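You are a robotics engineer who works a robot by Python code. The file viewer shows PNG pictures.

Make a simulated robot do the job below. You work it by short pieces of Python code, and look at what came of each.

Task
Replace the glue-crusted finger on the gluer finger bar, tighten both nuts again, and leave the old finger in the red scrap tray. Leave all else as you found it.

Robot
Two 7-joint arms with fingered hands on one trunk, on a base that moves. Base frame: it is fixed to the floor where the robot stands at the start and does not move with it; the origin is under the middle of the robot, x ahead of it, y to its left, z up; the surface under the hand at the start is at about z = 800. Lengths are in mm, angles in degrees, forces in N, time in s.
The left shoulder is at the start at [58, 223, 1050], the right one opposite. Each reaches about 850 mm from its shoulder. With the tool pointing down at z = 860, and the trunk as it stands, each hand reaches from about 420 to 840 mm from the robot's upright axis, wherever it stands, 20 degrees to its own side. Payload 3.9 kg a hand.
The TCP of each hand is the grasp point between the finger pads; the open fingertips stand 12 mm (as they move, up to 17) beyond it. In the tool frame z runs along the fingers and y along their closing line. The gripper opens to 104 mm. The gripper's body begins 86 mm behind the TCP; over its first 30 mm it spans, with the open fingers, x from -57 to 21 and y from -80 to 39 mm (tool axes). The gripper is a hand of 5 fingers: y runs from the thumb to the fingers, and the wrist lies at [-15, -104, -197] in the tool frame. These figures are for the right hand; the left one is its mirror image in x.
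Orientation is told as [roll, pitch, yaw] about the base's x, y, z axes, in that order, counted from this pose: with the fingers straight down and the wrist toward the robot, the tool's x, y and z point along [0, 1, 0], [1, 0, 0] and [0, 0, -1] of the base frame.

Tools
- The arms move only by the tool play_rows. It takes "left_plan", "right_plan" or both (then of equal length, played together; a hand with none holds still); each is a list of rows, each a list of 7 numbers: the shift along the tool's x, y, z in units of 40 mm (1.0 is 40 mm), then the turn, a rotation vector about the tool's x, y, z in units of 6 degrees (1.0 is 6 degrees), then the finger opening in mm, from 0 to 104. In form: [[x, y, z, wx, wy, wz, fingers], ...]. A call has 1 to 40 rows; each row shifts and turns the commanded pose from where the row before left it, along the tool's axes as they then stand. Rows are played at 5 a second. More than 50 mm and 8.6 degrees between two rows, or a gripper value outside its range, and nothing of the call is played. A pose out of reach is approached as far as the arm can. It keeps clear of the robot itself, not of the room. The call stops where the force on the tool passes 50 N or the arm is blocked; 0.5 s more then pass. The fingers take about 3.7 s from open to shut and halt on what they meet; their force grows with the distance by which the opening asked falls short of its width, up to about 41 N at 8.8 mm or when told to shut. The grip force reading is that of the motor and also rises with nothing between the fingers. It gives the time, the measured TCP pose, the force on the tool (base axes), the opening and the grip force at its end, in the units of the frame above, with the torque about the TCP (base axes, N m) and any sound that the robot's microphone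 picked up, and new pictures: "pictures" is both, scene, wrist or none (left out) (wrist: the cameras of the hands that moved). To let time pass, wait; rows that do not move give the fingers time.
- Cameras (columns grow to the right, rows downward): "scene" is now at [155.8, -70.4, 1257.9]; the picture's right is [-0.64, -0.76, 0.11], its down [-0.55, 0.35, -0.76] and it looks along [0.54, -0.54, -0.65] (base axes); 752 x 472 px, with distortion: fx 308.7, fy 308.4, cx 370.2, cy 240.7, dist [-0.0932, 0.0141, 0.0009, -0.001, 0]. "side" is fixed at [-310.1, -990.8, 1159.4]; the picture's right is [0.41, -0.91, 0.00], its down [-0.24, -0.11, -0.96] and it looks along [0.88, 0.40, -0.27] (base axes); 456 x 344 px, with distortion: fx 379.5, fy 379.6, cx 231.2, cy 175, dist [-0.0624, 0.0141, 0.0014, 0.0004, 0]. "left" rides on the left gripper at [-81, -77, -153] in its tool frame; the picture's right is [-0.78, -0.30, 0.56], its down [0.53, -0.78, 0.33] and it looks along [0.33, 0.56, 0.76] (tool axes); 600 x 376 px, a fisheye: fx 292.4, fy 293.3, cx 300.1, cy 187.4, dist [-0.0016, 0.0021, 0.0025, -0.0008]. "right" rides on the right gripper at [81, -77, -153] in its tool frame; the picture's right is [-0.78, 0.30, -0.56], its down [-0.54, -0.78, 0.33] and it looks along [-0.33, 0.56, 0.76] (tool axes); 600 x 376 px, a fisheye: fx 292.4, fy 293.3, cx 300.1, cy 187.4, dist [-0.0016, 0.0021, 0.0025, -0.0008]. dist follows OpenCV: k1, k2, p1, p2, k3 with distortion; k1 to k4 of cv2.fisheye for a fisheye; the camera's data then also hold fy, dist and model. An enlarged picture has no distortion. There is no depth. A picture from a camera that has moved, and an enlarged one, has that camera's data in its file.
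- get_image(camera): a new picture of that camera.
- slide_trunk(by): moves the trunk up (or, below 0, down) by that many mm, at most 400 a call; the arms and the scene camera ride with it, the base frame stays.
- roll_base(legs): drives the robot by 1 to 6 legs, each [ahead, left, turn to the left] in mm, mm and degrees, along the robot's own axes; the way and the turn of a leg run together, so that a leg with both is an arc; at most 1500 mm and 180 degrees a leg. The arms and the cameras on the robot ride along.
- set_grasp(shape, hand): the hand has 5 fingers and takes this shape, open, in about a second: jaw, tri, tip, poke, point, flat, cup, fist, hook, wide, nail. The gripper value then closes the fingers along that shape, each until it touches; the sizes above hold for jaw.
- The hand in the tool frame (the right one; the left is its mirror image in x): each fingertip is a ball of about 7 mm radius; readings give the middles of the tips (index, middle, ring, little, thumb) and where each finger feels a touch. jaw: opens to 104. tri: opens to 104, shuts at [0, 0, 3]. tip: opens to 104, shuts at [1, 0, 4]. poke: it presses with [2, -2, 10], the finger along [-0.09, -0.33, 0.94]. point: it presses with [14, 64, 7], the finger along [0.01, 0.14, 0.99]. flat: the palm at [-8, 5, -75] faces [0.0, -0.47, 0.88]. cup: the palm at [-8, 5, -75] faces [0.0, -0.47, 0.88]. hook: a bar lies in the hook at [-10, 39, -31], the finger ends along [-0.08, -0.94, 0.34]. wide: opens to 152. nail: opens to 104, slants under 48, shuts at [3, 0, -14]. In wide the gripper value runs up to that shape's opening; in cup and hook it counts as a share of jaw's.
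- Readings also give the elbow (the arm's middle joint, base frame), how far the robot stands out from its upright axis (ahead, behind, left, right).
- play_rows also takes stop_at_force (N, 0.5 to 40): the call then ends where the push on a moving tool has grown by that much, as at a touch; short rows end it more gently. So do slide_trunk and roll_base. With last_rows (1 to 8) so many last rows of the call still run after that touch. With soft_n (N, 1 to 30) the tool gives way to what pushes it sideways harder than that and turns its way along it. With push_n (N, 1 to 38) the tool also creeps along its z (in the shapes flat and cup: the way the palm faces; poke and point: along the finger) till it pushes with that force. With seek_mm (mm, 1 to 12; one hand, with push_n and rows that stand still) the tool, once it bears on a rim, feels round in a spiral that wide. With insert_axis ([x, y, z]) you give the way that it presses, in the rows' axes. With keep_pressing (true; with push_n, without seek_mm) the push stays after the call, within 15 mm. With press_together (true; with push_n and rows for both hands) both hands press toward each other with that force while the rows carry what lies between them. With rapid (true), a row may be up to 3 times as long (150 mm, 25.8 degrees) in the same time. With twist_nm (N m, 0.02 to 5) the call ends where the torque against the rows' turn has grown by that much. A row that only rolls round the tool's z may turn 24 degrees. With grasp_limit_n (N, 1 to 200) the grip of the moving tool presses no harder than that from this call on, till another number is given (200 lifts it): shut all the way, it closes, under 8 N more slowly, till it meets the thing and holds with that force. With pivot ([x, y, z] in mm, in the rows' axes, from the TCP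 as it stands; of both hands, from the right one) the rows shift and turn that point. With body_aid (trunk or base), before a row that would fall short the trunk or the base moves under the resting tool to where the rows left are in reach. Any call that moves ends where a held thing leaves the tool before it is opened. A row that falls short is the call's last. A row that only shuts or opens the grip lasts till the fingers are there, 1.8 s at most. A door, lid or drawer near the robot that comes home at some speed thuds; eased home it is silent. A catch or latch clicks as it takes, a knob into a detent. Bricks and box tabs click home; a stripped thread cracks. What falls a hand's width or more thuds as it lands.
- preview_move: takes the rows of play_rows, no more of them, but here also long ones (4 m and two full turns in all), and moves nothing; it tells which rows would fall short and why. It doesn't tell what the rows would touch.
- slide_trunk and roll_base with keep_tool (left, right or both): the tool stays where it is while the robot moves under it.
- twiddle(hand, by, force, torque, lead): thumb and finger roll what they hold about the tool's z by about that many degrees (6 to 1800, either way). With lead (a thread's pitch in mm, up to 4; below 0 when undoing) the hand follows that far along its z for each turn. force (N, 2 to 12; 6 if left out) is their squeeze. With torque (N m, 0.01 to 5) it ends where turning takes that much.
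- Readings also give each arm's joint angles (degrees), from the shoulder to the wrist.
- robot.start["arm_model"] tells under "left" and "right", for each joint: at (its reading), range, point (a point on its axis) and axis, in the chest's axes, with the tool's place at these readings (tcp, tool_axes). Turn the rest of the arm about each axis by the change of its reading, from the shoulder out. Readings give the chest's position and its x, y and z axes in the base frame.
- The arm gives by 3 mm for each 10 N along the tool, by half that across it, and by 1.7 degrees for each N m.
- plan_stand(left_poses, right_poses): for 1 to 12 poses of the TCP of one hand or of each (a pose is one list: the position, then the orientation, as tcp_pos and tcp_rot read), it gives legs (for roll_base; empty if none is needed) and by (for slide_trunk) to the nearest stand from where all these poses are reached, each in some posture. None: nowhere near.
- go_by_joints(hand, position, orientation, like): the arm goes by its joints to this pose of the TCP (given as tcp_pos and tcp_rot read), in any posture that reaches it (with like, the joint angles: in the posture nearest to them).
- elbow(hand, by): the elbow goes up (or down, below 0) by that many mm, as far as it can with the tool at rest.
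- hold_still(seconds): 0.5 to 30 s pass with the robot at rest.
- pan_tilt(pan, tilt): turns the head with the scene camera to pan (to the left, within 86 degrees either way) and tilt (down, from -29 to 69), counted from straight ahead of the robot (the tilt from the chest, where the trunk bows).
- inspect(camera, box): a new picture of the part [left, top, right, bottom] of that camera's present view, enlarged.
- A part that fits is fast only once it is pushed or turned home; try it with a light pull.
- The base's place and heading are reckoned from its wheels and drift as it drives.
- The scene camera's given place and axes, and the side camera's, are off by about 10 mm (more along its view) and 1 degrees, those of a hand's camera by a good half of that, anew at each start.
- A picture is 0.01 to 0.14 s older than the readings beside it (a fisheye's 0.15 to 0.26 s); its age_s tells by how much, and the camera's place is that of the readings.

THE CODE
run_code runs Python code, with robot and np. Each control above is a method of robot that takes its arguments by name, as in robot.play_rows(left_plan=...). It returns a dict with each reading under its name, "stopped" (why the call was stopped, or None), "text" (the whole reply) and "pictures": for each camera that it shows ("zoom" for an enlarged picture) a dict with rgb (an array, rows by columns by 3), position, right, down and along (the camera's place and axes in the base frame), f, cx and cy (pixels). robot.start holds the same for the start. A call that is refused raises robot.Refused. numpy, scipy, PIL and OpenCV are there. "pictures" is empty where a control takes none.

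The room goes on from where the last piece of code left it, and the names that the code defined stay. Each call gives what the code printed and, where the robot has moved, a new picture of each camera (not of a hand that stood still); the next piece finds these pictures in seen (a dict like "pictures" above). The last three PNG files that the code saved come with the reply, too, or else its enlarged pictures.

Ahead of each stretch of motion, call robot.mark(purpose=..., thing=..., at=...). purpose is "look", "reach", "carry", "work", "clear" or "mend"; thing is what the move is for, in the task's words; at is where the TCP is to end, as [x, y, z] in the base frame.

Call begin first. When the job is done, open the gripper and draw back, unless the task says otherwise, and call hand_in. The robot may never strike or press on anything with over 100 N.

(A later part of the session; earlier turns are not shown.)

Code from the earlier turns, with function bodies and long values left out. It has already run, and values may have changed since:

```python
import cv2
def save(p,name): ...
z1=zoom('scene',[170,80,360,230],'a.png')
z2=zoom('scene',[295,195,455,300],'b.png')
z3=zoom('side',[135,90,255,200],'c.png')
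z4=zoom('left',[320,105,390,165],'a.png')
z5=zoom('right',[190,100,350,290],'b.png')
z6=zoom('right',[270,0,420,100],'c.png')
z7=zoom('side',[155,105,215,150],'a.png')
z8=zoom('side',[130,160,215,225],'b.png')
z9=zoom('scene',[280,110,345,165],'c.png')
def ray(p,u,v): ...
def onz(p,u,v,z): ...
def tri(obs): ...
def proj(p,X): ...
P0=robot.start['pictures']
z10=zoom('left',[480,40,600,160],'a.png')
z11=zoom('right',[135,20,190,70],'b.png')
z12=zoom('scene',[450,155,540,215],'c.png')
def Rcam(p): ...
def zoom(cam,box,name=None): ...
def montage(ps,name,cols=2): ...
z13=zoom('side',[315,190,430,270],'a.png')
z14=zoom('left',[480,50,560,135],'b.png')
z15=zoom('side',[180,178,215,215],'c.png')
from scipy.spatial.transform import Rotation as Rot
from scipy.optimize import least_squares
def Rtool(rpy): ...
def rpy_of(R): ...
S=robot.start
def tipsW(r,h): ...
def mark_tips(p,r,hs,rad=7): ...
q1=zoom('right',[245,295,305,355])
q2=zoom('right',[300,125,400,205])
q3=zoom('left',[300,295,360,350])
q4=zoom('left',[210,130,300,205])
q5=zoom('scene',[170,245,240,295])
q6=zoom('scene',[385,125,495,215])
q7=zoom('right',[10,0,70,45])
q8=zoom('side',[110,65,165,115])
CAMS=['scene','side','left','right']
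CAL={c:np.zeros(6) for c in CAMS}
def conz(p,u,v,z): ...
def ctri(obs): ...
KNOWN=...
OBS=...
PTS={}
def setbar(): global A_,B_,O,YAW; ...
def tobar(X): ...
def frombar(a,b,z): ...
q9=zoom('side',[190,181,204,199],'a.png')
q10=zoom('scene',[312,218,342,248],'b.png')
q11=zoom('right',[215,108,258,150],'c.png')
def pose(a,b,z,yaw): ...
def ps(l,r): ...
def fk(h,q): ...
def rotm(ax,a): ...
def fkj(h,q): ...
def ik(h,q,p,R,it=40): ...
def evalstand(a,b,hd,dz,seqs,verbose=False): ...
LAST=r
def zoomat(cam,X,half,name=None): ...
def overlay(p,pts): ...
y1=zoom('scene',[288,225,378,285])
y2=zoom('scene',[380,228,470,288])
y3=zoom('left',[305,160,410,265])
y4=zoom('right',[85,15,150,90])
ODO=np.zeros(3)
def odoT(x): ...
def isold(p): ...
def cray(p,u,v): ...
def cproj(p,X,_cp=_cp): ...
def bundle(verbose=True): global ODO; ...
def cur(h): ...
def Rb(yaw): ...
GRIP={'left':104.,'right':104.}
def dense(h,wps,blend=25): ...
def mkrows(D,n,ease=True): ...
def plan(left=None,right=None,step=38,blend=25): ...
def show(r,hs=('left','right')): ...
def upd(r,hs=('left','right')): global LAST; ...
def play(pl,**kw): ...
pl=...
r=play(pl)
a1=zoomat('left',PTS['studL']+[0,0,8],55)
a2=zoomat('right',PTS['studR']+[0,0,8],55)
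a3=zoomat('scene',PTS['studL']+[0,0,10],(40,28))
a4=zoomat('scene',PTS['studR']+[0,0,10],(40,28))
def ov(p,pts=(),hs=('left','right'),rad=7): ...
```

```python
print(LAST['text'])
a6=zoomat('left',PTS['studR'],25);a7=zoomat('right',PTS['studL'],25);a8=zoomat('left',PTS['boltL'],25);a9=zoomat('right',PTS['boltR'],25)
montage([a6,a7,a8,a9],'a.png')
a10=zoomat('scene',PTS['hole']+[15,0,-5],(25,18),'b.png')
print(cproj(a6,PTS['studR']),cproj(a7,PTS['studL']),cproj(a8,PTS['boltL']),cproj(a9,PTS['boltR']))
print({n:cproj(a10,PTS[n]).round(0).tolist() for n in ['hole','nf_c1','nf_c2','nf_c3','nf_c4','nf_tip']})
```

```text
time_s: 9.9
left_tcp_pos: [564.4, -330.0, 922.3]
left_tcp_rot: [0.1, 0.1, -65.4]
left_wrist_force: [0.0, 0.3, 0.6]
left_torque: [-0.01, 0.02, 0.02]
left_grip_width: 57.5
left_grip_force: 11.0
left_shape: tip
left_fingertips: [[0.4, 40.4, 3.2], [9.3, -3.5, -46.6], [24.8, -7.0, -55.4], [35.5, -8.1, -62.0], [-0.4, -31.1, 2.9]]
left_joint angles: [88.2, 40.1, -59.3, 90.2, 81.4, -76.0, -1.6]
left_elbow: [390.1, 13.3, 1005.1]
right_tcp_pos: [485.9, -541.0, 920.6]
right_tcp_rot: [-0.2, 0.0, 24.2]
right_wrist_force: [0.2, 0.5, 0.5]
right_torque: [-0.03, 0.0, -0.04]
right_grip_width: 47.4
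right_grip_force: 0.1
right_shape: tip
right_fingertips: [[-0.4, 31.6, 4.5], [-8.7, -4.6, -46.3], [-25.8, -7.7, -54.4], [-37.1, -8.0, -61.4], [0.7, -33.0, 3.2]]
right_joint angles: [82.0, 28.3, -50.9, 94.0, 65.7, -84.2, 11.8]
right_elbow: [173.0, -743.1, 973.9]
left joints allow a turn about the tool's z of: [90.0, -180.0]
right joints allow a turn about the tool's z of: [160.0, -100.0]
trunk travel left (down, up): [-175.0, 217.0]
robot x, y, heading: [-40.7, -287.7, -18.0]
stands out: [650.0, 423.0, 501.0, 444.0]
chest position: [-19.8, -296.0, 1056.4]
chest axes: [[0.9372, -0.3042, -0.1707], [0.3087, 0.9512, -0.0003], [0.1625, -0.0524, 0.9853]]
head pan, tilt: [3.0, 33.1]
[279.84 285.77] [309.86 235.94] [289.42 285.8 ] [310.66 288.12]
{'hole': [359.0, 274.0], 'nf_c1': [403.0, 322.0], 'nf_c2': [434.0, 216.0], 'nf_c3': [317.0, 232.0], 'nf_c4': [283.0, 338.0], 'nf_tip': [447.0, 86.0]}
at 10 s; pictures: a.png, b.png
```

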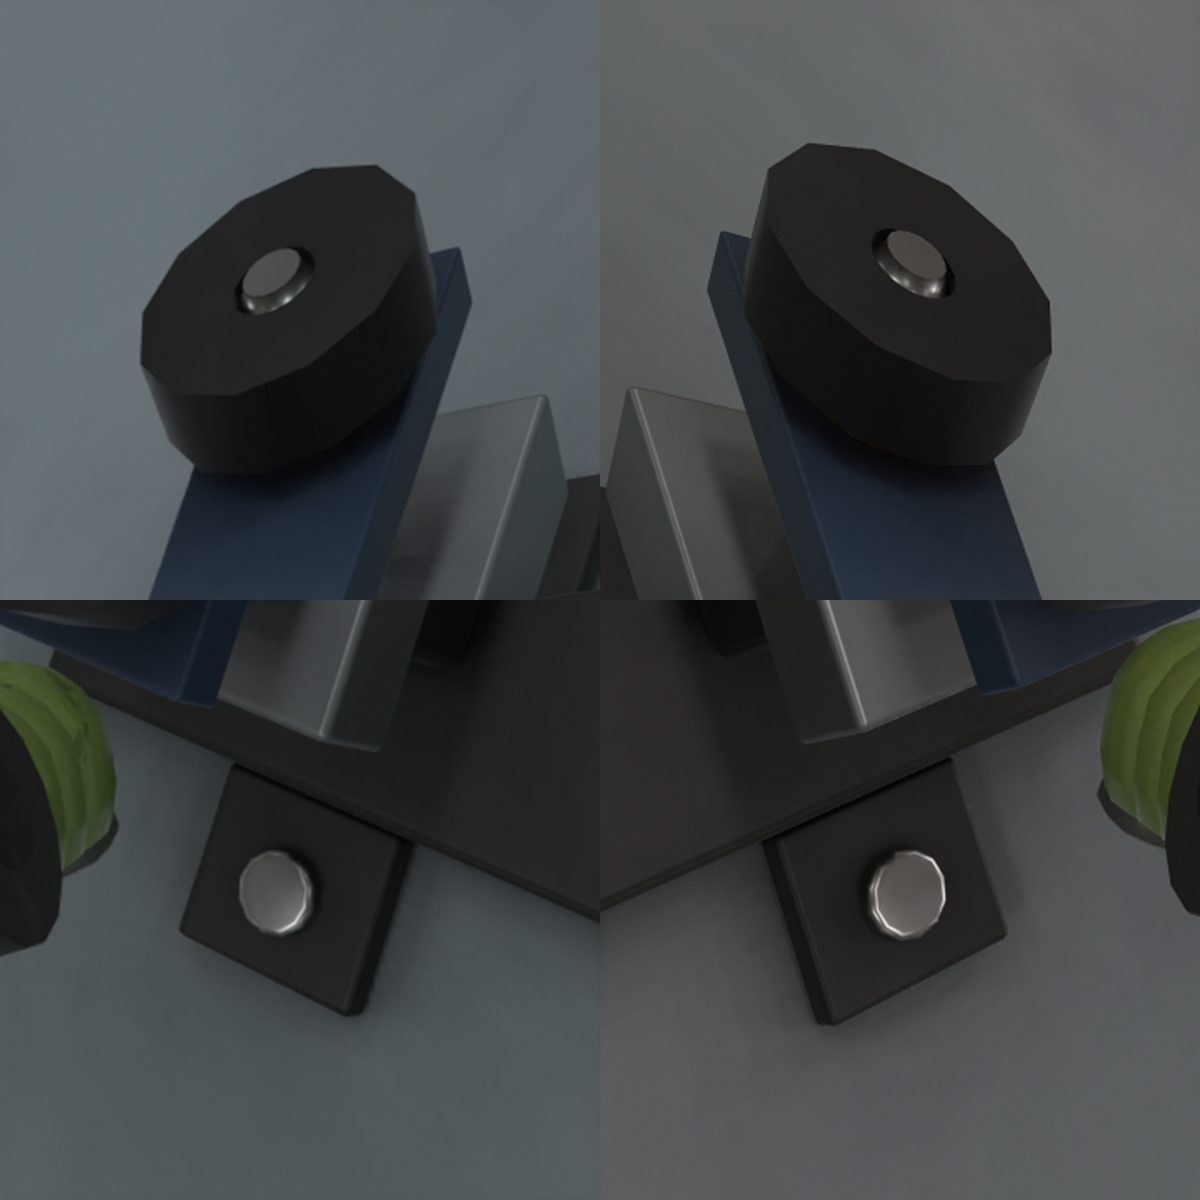

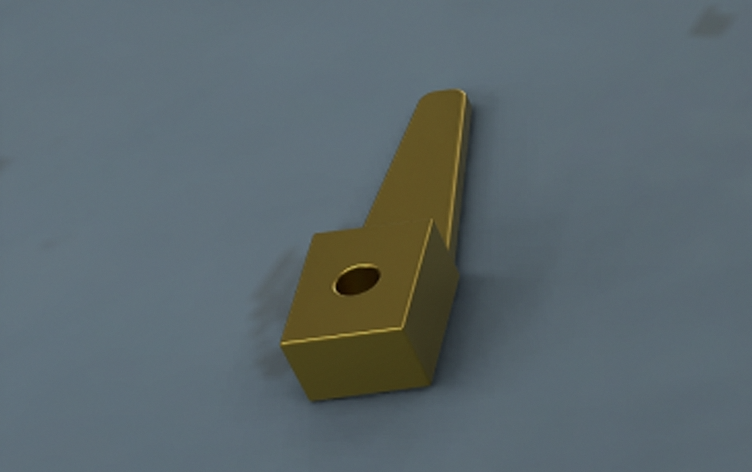

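```python
OBS['studL']+=[(a1,305,299),(a3,386,271),(a7,316,255)]
OBS['studR']+=[(a2,276,303),(a4,367,273),(a6,272,273)]
OBS['boltL']+=[(a8,275,293)];OBS['boltR']+=[(a9,310,294)]
OBS['barFL']+=[(a8,324,138),(a7,33,389),(a3,319,440)];OBS['barFR']+=[(a9,264,129),(a6,543,396)]
OBS['stripFL']+=[(a7,123,232),(a1,393,460),(a3,309,357)];OBS['stripFR']+=[(a6,459,247),(a2,186,478),(a4,442,373)]
OBS['hole']+=[(a10,356,280)];OBS['nf_c1']+=[(a10,402,327)];OBS['nf_c2']+=[(a10,433,219)];OBS['nf_c3']+=[(a10,315,235)];OBS['nf_c4']+=[(a10,281,343)];OBS['nf_tip']+=[(a10,443,91)]
bundle()
```

```text
scene [ -5.58  -6.61 -25.89   0.23  -0.32   0.18]
side [-1.19 -0.82 -3.47  0.11  0.34  0.28]
left [-0.5   3.34 -0.75 -0.33  0.33  0.48]
right [-4.29  7.75  9.61 -0.07 -0.11  0.33]
odo [ 0.76 -1.07  0.12] O [ 525.17 -436.6     0.  ] yaw -21.164289689739363
studL [ 565.58 -332.24  888.26] [  0.   111.91 888.26] [0.2 0.2 0.6 0.5 0.1 0.4 0.3 0.3]
studR [ 484.77 -540.96  889.14] [  -0.   -111.91  889.14] [0.7 0.2 0.3 0.1 0.6 1.5 0.1 0.1 0.6]
boltL [ 579.98 -294.84  807.27] [ -0.07 151.99 807.27] [0.1 0.1 0.4 0.2 0.3 0.3]
boltR [ 470.22 -578.32  807.71] [  -0.08 -152.01  807.71] [0.8 0.2 0.5 0.2 0.8 1.8 0.2]
hole [ 674.26 -114.57  814.46] [ 22.77 354.14 814.46] [0.3 0.6 0.5 0.6]
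nf_c1 [ 659.54 -123.24  814.74] [ 12.17 340.74 814.74] [0.4 0.7 0.3 0.5]
nf_c2 [ 687.33 -125.29  813.63] [ 38.83 348.85 813.63] [0.3 0.6 0.3 0.3]
nf_c3 [ 689.41 -105.58  812.92] [ 33.64 367.99 812.92] [0.2 0.4 0.2]
nf_c4 [ 661.68 -103.79  814.07] [  7.14 359.64 814.07] [0.1 0.4 0.4]
nf_tip [ 737.4  -119.02  802.33] [ 83.25 372.78 802.33] [0.3 0.7 0.4]
cardBR [ 688.66 -478.15  811.04] [167.46  20.28 811.04] [0.9 0.3 0.1 0.3 0.3]
cardMR [ 748.73 -500.61  925.14] [231.59  21.02 925.14] [1.2 0.8 0.4]
cardTR [ 815.29 -529.39 1035.14] [ 304.05   18.21 1035.14] [0.7 0.4]
trayTL [ 490.13 -906.65  829.1 ] [ 137.03 -451.    829.1 ] [0. 0.]
trayTR [ 464.96 -971.74  828.85] [ 137.06 -520.79  828.85] [0.3 0.2]
stripFL [ 560.92 -311.55  870.74] [-11.81 129.52 870.74] [0.8 0.5 0.4 0.2 0.1 0. ]
barFL [ 555.63 -309.75  848.73] [-17.39 129.28 848.73] [0.2 0.4 0.  0.3 0.2 0.5]
stripFR [ 467.34 -553.29  872.09] [ -11.8  -129.7   872.09] [0.4 0.4 0.4 0.5 1.  0.5 0.2 0.4]
barFR [ 462.09 -551.19  849.67] [ -17.46 -129.64  849.67] [0.3 0.4 0.2 0.3 1.4 0.2 0.8]
[0.3 0.9 0.7 0.8 2.1 2.  1.5 0.8 1.3 1.6 0.6 0.9 0.2 0.4 4.1 1.1 2.2 2.5 0.3 0.9 0.9 1.5 0.9]
at 10 s; pictures: none, as the robot has not moved
```

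```python
robot.mark(purpose='reach',thing='both nuts',at=list(map(float,frombar(0,111.9,886))))
r=play(plan(left=[(frombar(0,111.9,886),Rb(-45),40)],right=[(frombar(0,-111.9,887),Rb(45),40)],step=12))
def look4(zl=885,zr=885,half=50):
    global a1,a2,a3,a4
    a1=zoomat('left',cur('left')[0]-[0,0,5],half);a2=zoomat('right',cur('right')[0]-[0,0,5],half)
    a3=zoomat('scene',cur('left')[0]-[0,0,5],(32,20));a4=zoomat('scene',cur('right')[0]-[0,0,5],(32,20))
    montage([ov(a1),ov(a2)],'a.png');montage([ov(a3),ov(a4)],'b.png',1)
look4()
```

```text
t 11.6 stopped: None
left bar [ -0.37 111.27 885.6 ] rot [  0.3   -0.1  -45.24] F [-0.3, -0.5, 0.3] T [0.02, 0.01, 0.02] w 39.0 gf 0.1
   tips [[0.0, 26.0, 4.6], [9.3, -3.5, -46.6], [24.8, -7.0, -55.4], [35.5, -8.1, -62.0], [0.2, -26.4, 3.7]] q [83.8, 40.3, -60.2, 90.5, 79.4, -72.0, -3.7]
right bar [  -1.89 -112.47  887.6 ] rot [ 0.2  -0.2  44.86] F [-0.3, 0.2, 0.0] T [0.03, -0.02, 0.01] w 38.2 gf 0.1
   tips [[0.3, 26.7, 3.8], [-8.7, -4.6, -46.3], [-25.8, -7.7, -54.4], [-35.8, -7.3, -61.0], [-0.1, -27.3, 2.6]] q [78.1, 29.9, -52.6, 95.9, 63.8, -80.3, 12.6]
  > left joints allow a turn about the tool's z of: [90.0, -180.0]
  > right joints allow a turn about the tool's z of: [170.0, -100.0]
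at 12 s; pictures: scene, right, left, side, a.png, b.png
```

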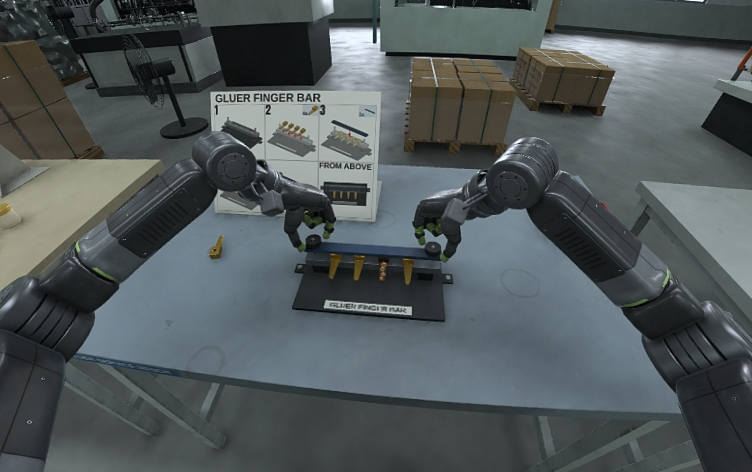

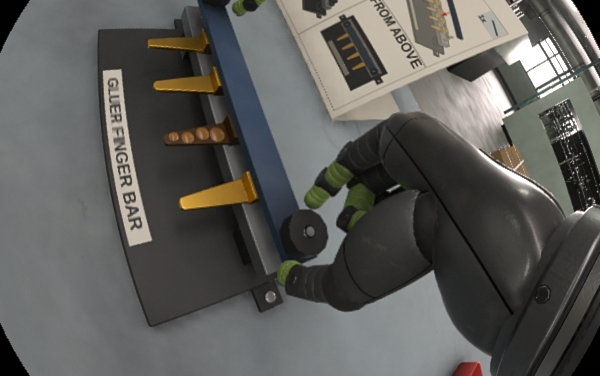

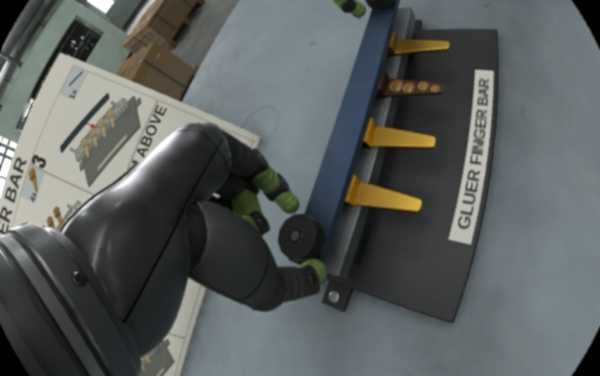

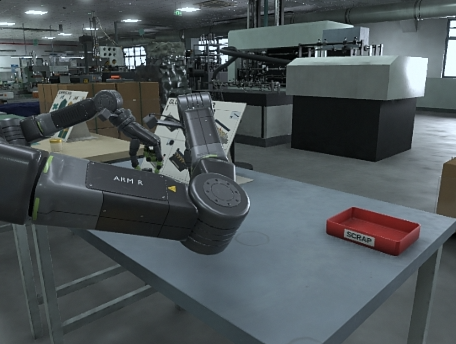

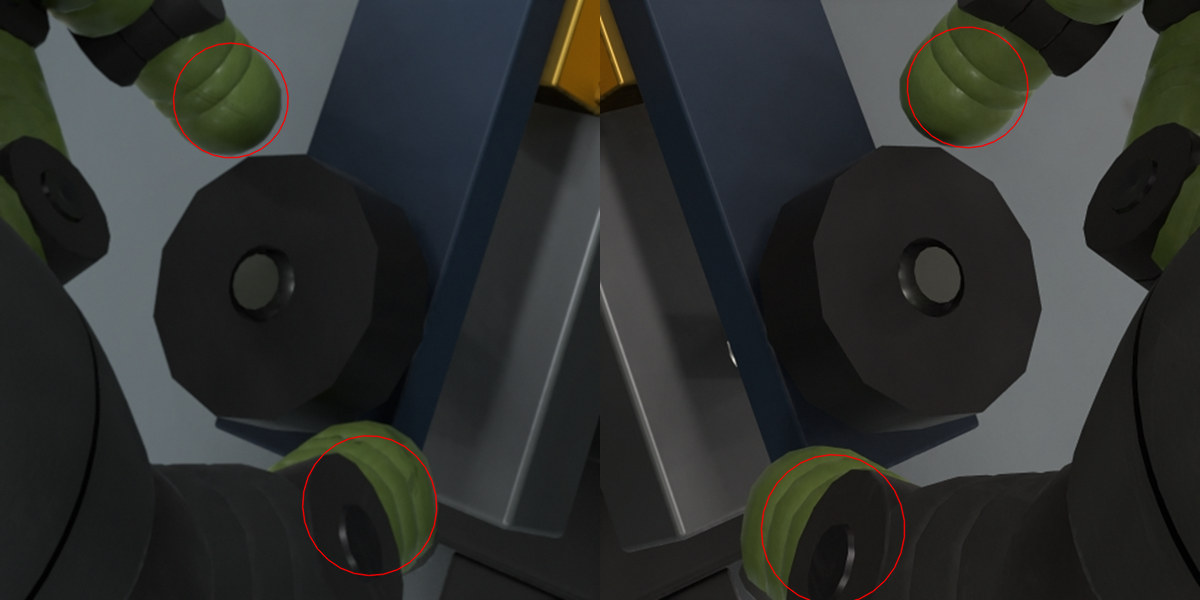

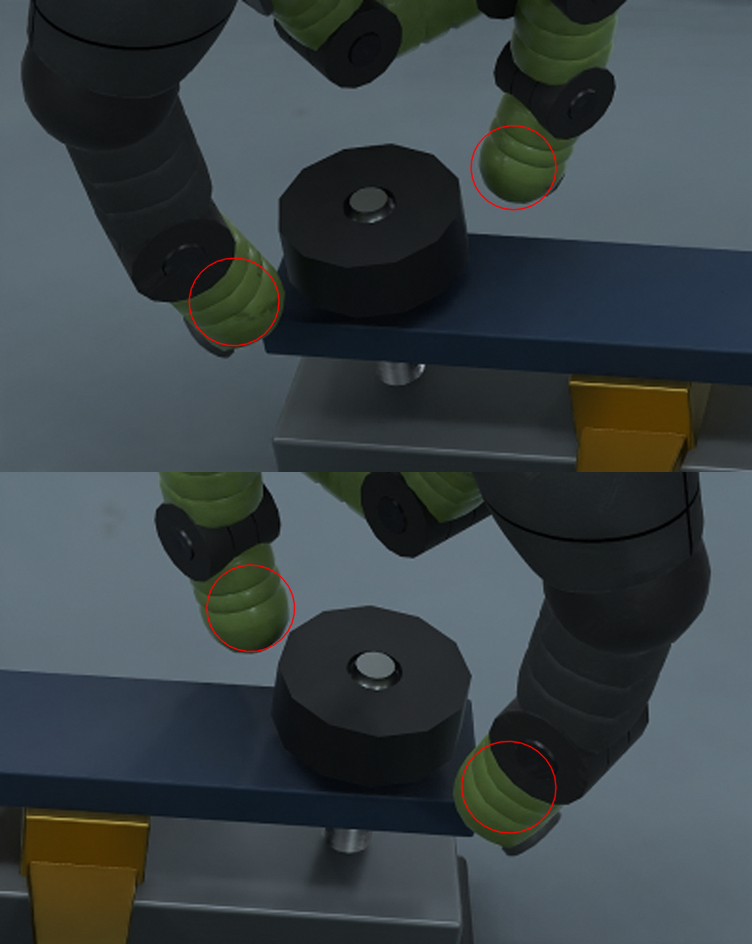

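```python
OBS['studL']+=[(a1,255,281),(a3,368,200)];OBS['studR']+=[(a2,338,274),(a4,375,194)]
print(tobar(ctri(OBS['studL'][-2:])[0]),tobar(ctri(OBS['studR'][-2:])[0]))
REF=dict(a1=a1,a2=a2,a3=a3,a4=a4,r=LAST)
robot.mark(purpose='work',thing='left nut',at=list(map(float,frombar(0,111.9,903))))
r=upd(robot.twiddle(hand='left',by=-720,force=10,lead=-1.25),['left'])
look4()
```

```text
[  0.53 112.29 887.66] [  -0.95 -112.18  889.18]
t 73.3 stopped: None
left bar [  0.2  111.17 888.2 ] rot [ -0.2   -0.8  -44.34] F [-0.2, -0.4, 0.5] T [0.01, 0.03, 0.02] w 36.3 gf 0.1
   tips [[0.0, 26.0, 4.6], [9.0, -4.0, -47.5], [24.8, -7.0, -55.4], [35.5, -8.1, -62.0], [0.2, -26.4, 3.7]] q [110.0, 44.6, -99.1, 91.2, 98.7, -50.2, -2.1]
  > left_mean force: [-0.24, -0.19, 0.06]
  > right_mean force: [-0.25, 0.02, 0.02]
  > fingers rolled: -720.0
  > strokes: 6
at 73 s; pictures: scene, side, a.png, b.png
```

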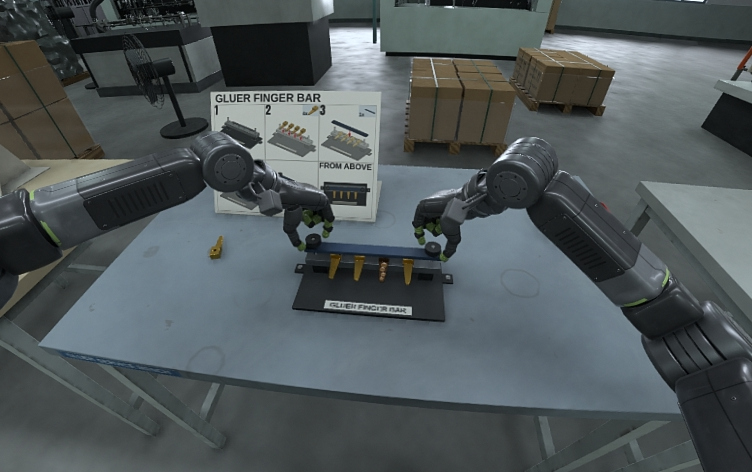

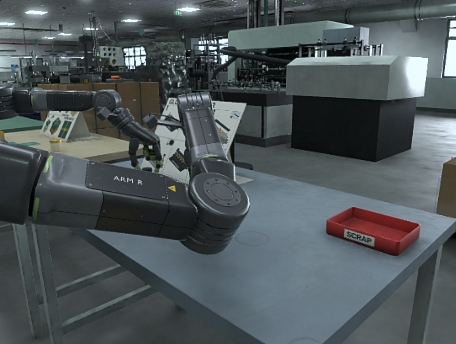

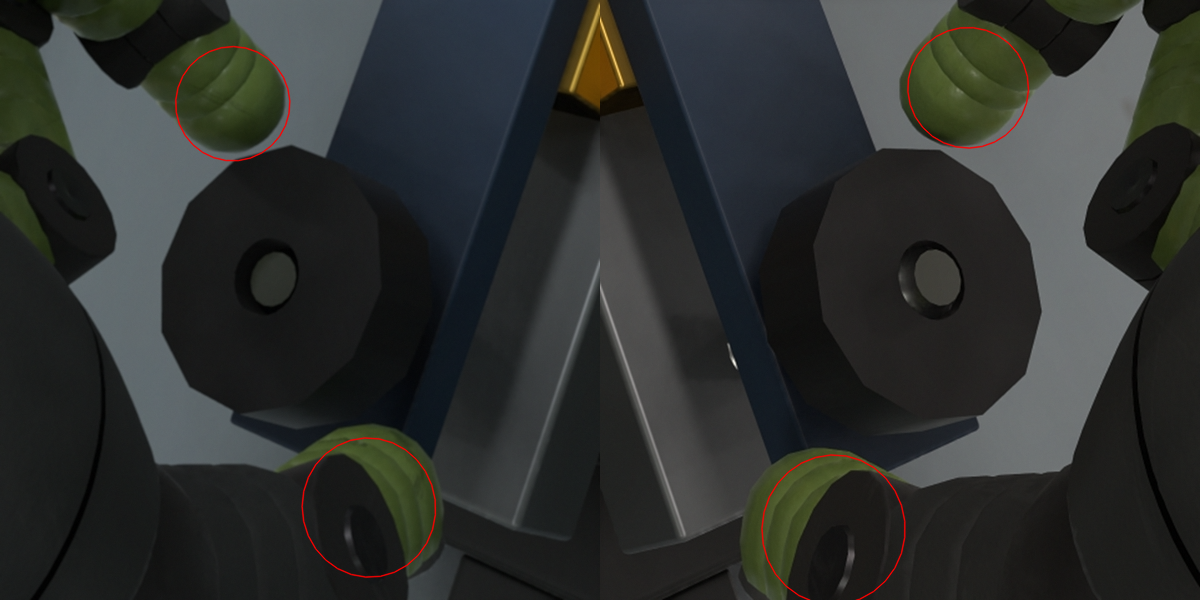

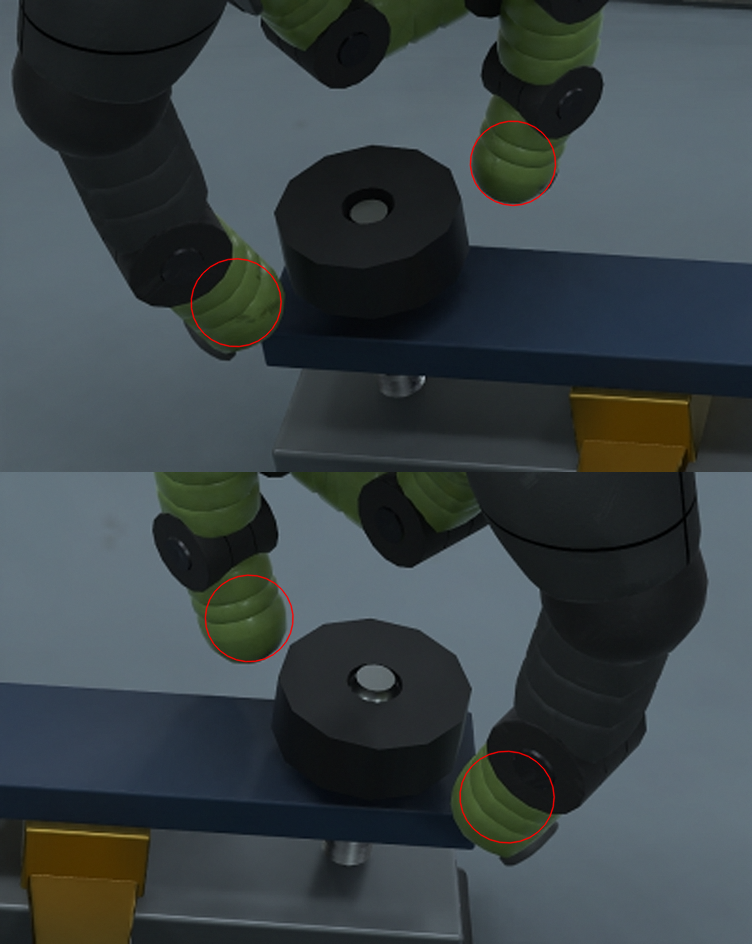

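```python
print(LAST['chest position'],LAST['trunk travel left (down, up)'],LAST['right_tcp_pos'])
print('nut top',tobar(ctri([(a1,267,276),(a3,368,206)])[0]))
r=upd(robot.twiddle(hand='left',by=-1800,force=8,lead=-1.25),['left'])
print(LAST['chest position'],LAST['trunk travel left (down, up)'],LAST['right_tcp_pos'])
look4()
```

```text
[-21.4, -295.4, 1057.3] [-175.0, 216.0] [483.3, -540.6, 887.8]
nut top [ -1.25 111.25 891.2 ]
t 132.9 stopped: it has come off its thread and is still held
left bar [  0.79 110.75 896.1 ] rot [ -0.2   -0.1  116.06] F [0.2, 0.0, -0.7] T [0.01, -0.02, -0.01] w 22.9 gf 8.3
   tips [[0.3, 18.9, 3.5], [8.6, -1.5, -59.1], [25.4, -4.2, -66.7], [36.5, -6.1, -69.9], [0.4, -18.6, 3.2]] q [114.4, 4.7, -113.9, 51.4, 99.0, -115.6, 152.1]
  > left_touch: [[0.3, 16.2, 4.1], -, -, -, [0.2, -12.1, 2.5]]
  > fingers rolled: -880.0
  > strokes: 6
[-20.2, -296.4, 1056.0] [-174.0, 217.0] [481.9, -540.3, 888.0]
at 133 s; pictures: scene, left, side, a.png, b.png
```

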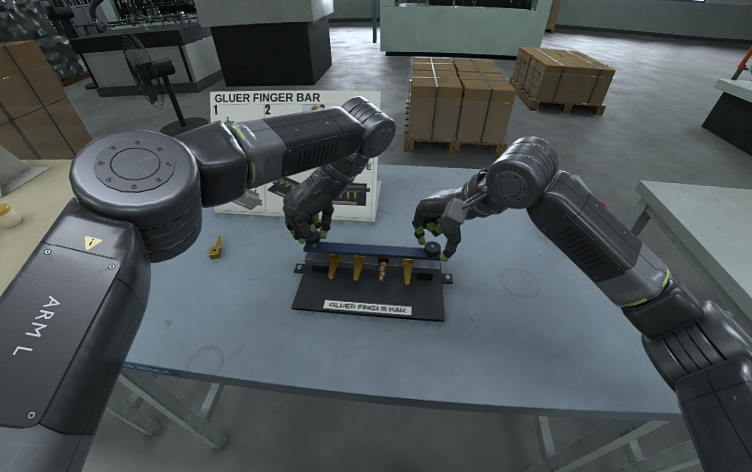

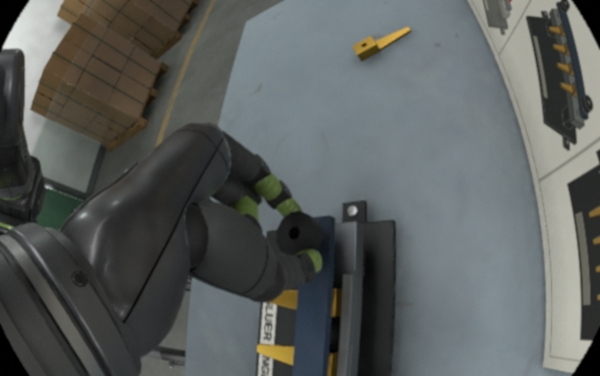

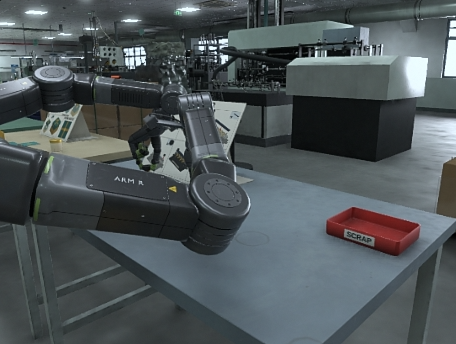

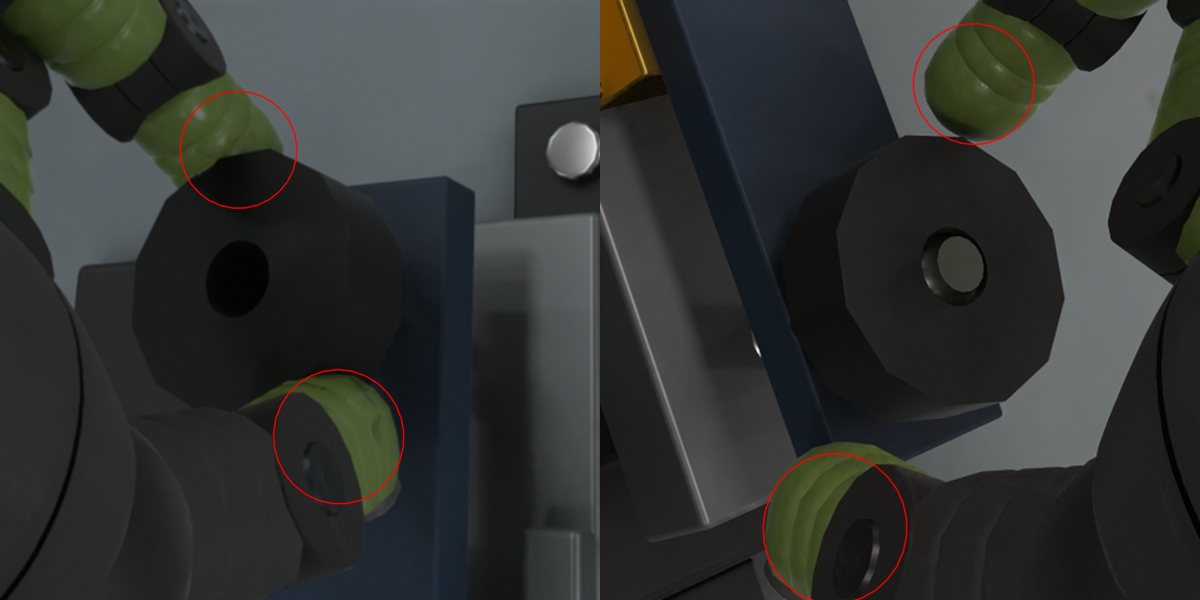

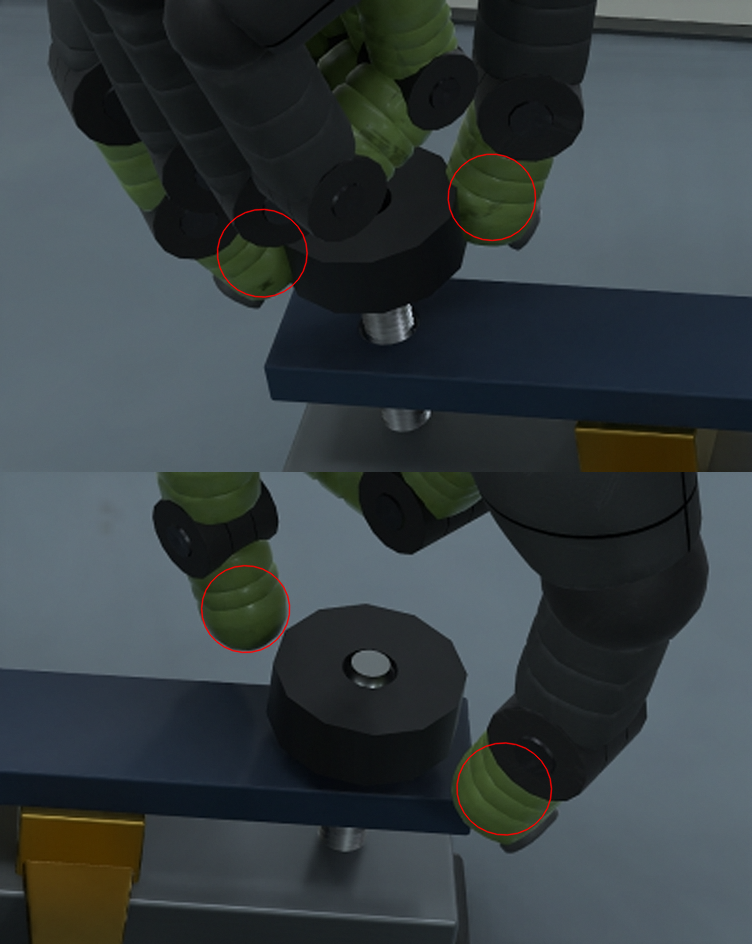

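```python
print('nut top',tobar(conz(a1,238,278,898.5)))
OBS['boltL']+=[(a1,573,151)]
GRIP['left']=0
NUTL=(-45,205)
robot.mark(purpose='carry',thing='left nut',at=list(map(float,frombar(*NUTL,815))))
p,R=cur('left')
r=play(plan(left=[(p+[0,0,20],None,0)],step=7),stop_at_force=6,grasp_limit_n=10)
a1=zoomat('left',cur('left')[0]-[0,0,5],50);a3=zoomat('scene',cur('left')[0]-[0,0,12],(32,20))
b1=zoomat('left',PTS['hole']+[20,0,-5],36)
montage([a1,b1],'a.png');save(a3,'b.png')
print({n:cproj(b1,PTS[n]).round(0).tolist() for n in ['hole','nf_c1','nf_c2','nf_c3','nf_c4','nf_tip']})
```

```text
nut top [ -2.14 110.44 898.5 ]
t 134.5 stopped: None
left bar [  0.69 111.57 916.3 ] rot [ -0.2   -0.1  116.06] F [-0.1, 0.1, -0.3] T [0.02, 0.01, 0.03] w 23.2 gf 9.9
   tips [[0.3, 18.9, 3.5], [8.6, -1.5, -59.1], [25.4, -4.2, -66.7], [36.5, -6.1, -69.9], [-0.9, -19.4, 3.2]] q [117.7, 3.5, -117.8, 50.4, 103.3, -115.3, 150.4]
  > left_touch: [[1.0, 14.5, 2.2], -, -, -, [-0.2, -13.3, 3.1]]
  > left joints allow a turn about the tool's z of: [250.0, -20.0]
{'hole': [173.0, 380.0], 'nf_c1': [123.0, 451.0], 'nf_c2': [255.0, 370.0], 'nf_c3': [226.0, 312.0], 'nf_c4': [99.0, 392.0], 'nf_tip': [500.0, 222.0]}
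at 135 s; pictures: scene, left, side, a.png, b.png
```

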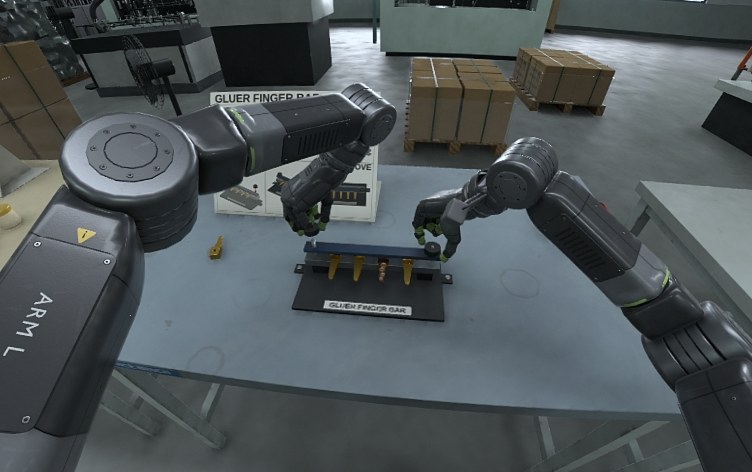

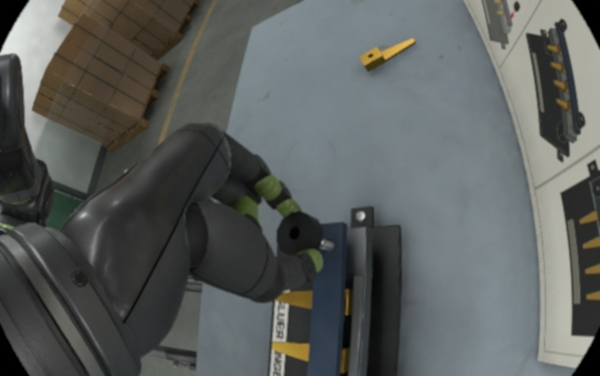

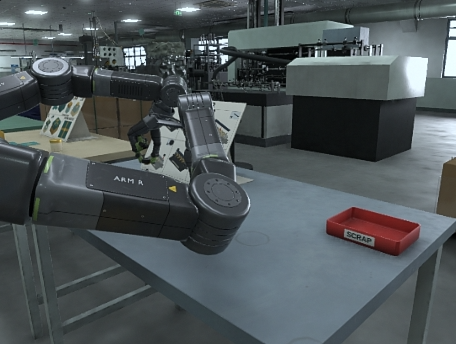

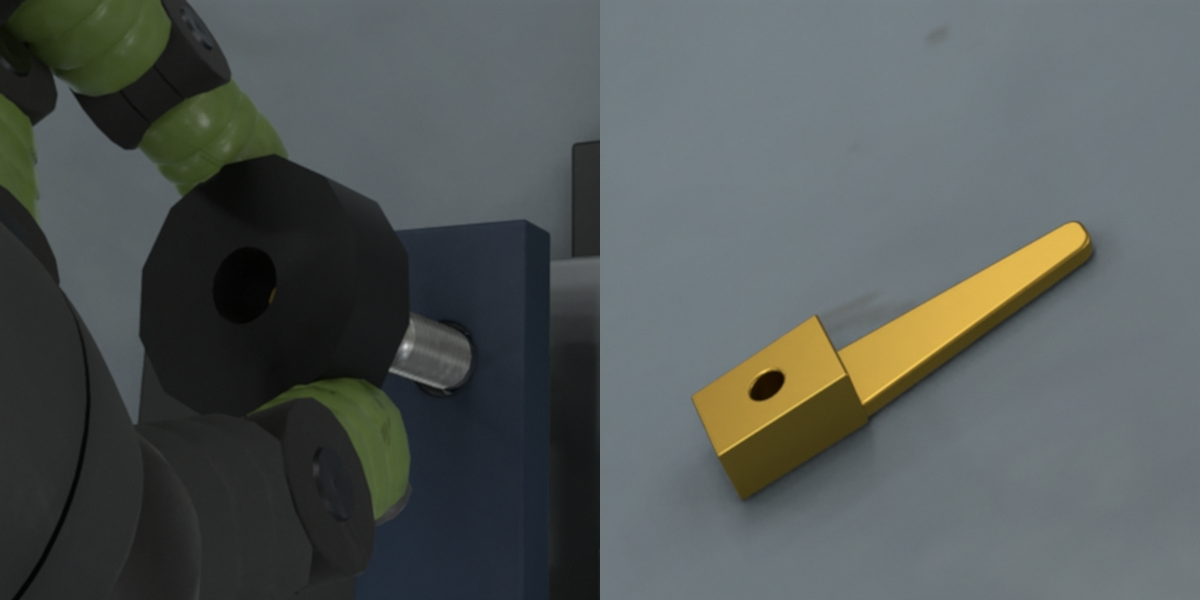

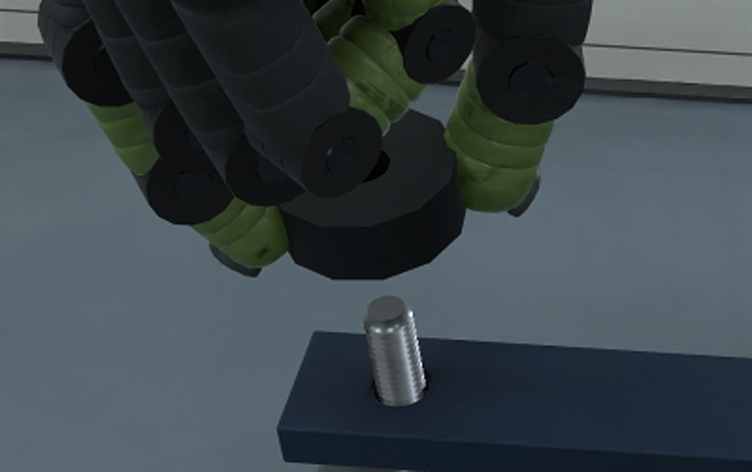

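```python
OBS['hole']+=[(b1,167,385)];OBS['nf_c1']+=[(b1,118,456)];OBS['nf_c2']+=[(b1,246,373)];OBS['nf_c3']+=[(b1,217,316)];OBS['nf_c4']+=[(b1,93,399)];OBS['nf_tip']+=[(b1,485,227)]
OBS['studL']+=[(a3,386,308)]
pl=plan(left=[(frombar(-35,190,905),Rb(80),0),(frombar(*NUTL,823),Rb(60),0)])
print(robot.preview_move(**pl)['text'])
r=play(pl)
r=play(plan(left=[(frombar(*NUTL,810),Rb(60),0)],step=1.5),stop_at_force=2.5)
a1=zoomat('left',cur('left')[0]-[0,0,5],50,'a.png');a3=zoomat('scene',cur('left')[0]-[0,0,5],(32,20),'b.png')
```

```text
every row is in reach
left fingertips at the last pose, as now bent (base frame): [[570.0, -217.0, 818.0], [549.0, -224.0, 881.0], [537.0, -212.0, 888.0], [528.0, -204.0, 892.0], [541.0, -242.0, 819.0]]
t 137.0 stopped: None
left bar [-47.29 205.59 820.7 ] rot [ 0.   -0.1  60.16] F [0.1, -0.2, -0.2] T [0.0, -0.02, 0.01] w 23.2 gf 10.5
   tips [[0.3, 18.9, 3.5], [8.6, -1.5, -59.1], [25.4, -4.2, -66.7], [36.5, -6.1, -69.9], [-0.1, -18.7, 3.1]] q [121.6, 34.3, -124.9, 103.5, 71.2, -85.2, 126.3]
  > left_touch: [[0.2, 13.0, 3.2], -, -, -, [0.4, -12.7, 2.6]]
  > left joints allow a turn about the tool's z of: [80.0, -80.0]
t 139.5 stopped: stopped in row 9 (left hand): the force on the tool changed by as much as was asked; the commanded pose now lies on the row's line, as far along as the tool got
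left bar [-45.08 204.3  812.8 ] rot [-0.1  -0.2  60.16] F [-0.3, 0.2, 1.4] T [0.02, -0.02, 0.0] w 23.3 gf 9.8
   tips [[0.3, 18.9, 3.5], [8.6, -1.5, -59.1], [25.4, -4.2, -66.7], [36.5, -6.1, -69.9], [1.5, -18.3, 2.3]] q [120.4, 33.8, -124.9, 102.6, 70.4, -84.7, 126.6]
  > left_touch: [[-0.3, 13.9, 3.3], -, -, -, [0.9, -12.8, 2.7]]
  > left joints allow a turn about the tool's z of: [80.0, -80.0]
  > stopped in row 9 (left hand): the force on the tool changed by as much as was asked; the commanded pose now lies on the row's line, as far along as the tool got
at 140 s; pictures: scene, left, side, a.png, b.png
```

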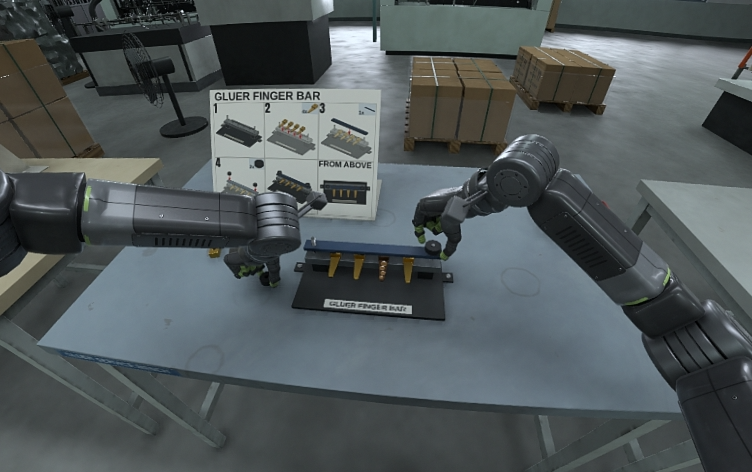

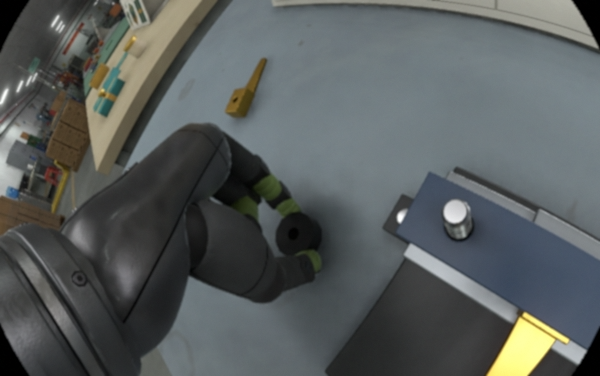

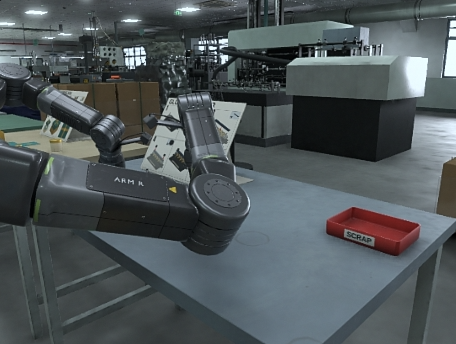

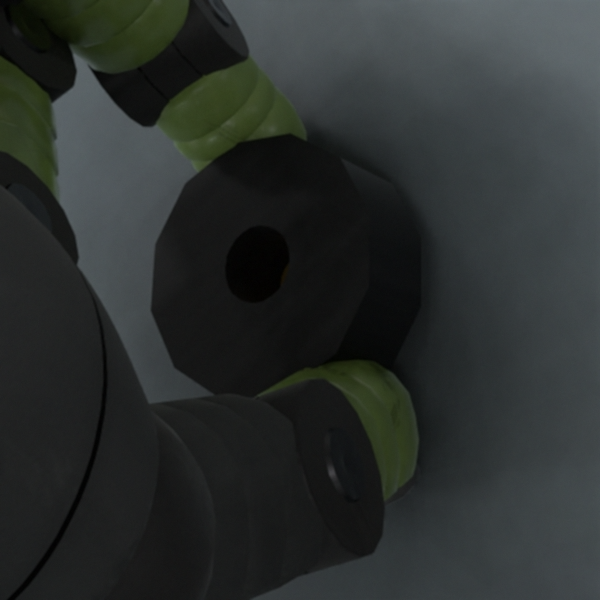

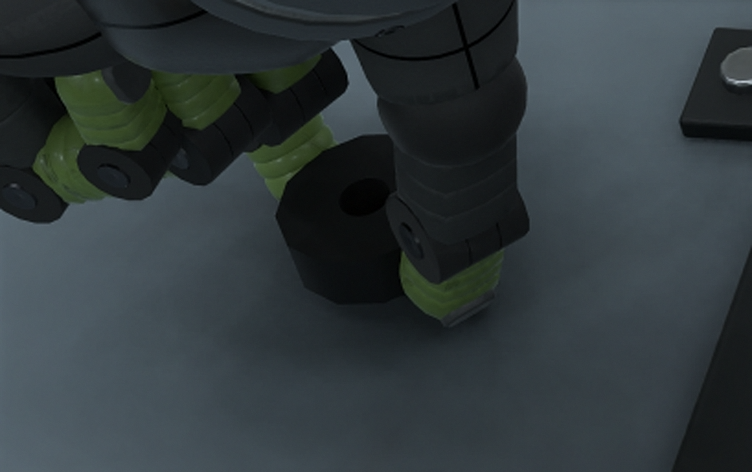

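```python
b2=zoomat('left',PTS['studL'],40);b3=zoomat('left',PTS['hole']+[20,0,-5],40)
montage([b2,b3],'c.png');print(cproj(b2,PTS['studL']),{n:cproj(b3,PTS[n]).round(0).tolist() for n in ['hole','nf_c1','nf_c2','nf_c3','nf_c4','nf_tip']})
NUTL_POSE=cur('left')
robot.mark(purpose='clear',thing='left nut',at=list(map(float,cur('left')[0]+[0,0,40])))
r=play({'left_plan':[[0,0,0,0,0,0,40]]})
robot.mark(purpose='reach',thing='new finger',at=list(map(float,frombar(23,354,850))))
pl=plan(left=[(cur('left')[0]+[0,0,45],None,40),(frombar(24,354.5,850),Rb(107),36)],right=[(frombar(-0.3,-112,886.5),Rb(45),40)],step=30)
print(robot.preview_move(**pl)['text'])
r=play(pl)
a1=zoomat('left',PTS['hole']+[15,0,-5],50);a2=zoomat('right',cur('right')[0]-[0,0,5],50)
a3=zoomat('scene',frombar(*NUTL,810),(32,20));a4=zoomat('scene',cur('right')[0]-[0,0,5],(32,20))
montage([ov(a1),ov(a2)],'a.png');montage([ov(a3),ov(a4)],'b.png',1)
print({n:cproj(a1,PTS[n]).round(0).tolist() for n in ['hole','nf_c1','nf_c2','nf_c3','nf_c4','nf_tip']})
```

```text
[265.87 289.55] {'hole': [261.0, 418.0], 'nf_c1': [268.0, 496.0], 'nf_c2': [337.0, 339.0], 'nf_c3': [260.0, 348.0], 'nf_c4': [194.0, 498.0], 'nf_tip': [446.0, 125.0]}
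t 141.4 stopped: None
left bar [-45.11 204.4  812.4 ] rot [-0.1  -0.1  60.16] F [-0.1, 0.9, 0.5] T [0.0, 0.0, 0.04] w 40.4 gf 0.0
   tips [[-0.7, 27.1, 4.1], [8.9, -4.6, -47.3], [24.3, -6.9, -55.7], [35.8, -8.5, -62.3], [0.0, -27.9, 3.6]] q [120.4, 33.9, -124.9, 102.6, 70.3, -84.7, 126.6]
  > left_mean force: [-0.22, -0.2, 0.47]
  > right_mean force: [0.05, -0.03, 0.02]
  > left joints allow a turn about the tool's z of: [80.0, -80.0]
every row is in reach
left fingertips at the last pose, as now bent (base frame): [[679.0, -89.0, 847.0], [668.0, -119.0, 898.0], [652.0, -121.0, 907.0], [640.0, -121.0, 913.0], [674.0, -144.0, 848.0]]
right fingertips at the last pose, as now bent (base frame): [[509.0, -530.0, 883.0], [484.0, -551.0, 934.0], [488.0, -566.0, 942.0], [492.0, -577.0, 948.0], [459.0, -552.0, 884.0]]
t 144.2 stopped: None
left bar [ 24.45 352.93 849.3 ] rot [  0.2    0.4  106.76] F [-0.4, 0.0, -0.5] T [0.05, -0.02, -0.01] w 39.3 gf 0.0
   tips [[-0.1, 25.1, 4.3], [8.9, -4.6, -47.3], [24.3, -6.9, -55.7], [35.8, -8.5, -62.3], [-0.4, -25.4, 2.6]] q [113.5, 27.7, -123.5, 53.2, 86.0, -97.4, 123.8]
right bar [  -0.09 -112.42  887.1 ] rot [ 0.2  -0.2  44.86] F [0.0, 0.1, 1.1] T [0.02, 0.01, 0.0] w 38.2 gf 0.0
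   tips [[0.3, 26.7, 3.8], [-8.7, -4.6, -46.3], [-25.8, -7.7, -54.4], [-35.8, -7.3, -61.0], [-0.1, -27.3, 2.6]] q [78.3, 29.9, -52.5, 95.4, 63.9, -80.3, 12.2]
  > left joints allow a turn about the tool's z of: [180.0, -20.0]
  > right joints allow a turn about the tool's z of: [170.0, -100.0]
{'hole': [180.0, 339.0], 'nf_c1': [120.0, 455.0], 'nf_c2': [298.0, 355.0], 'nf_c3': [246.0, 221.0], 'nf_c4': [79.0, 323.0], 'nf_tip': [633.0, 109.0]}
at 144 s; pictures: scene, left, side, c.png, a.png, b.png
```

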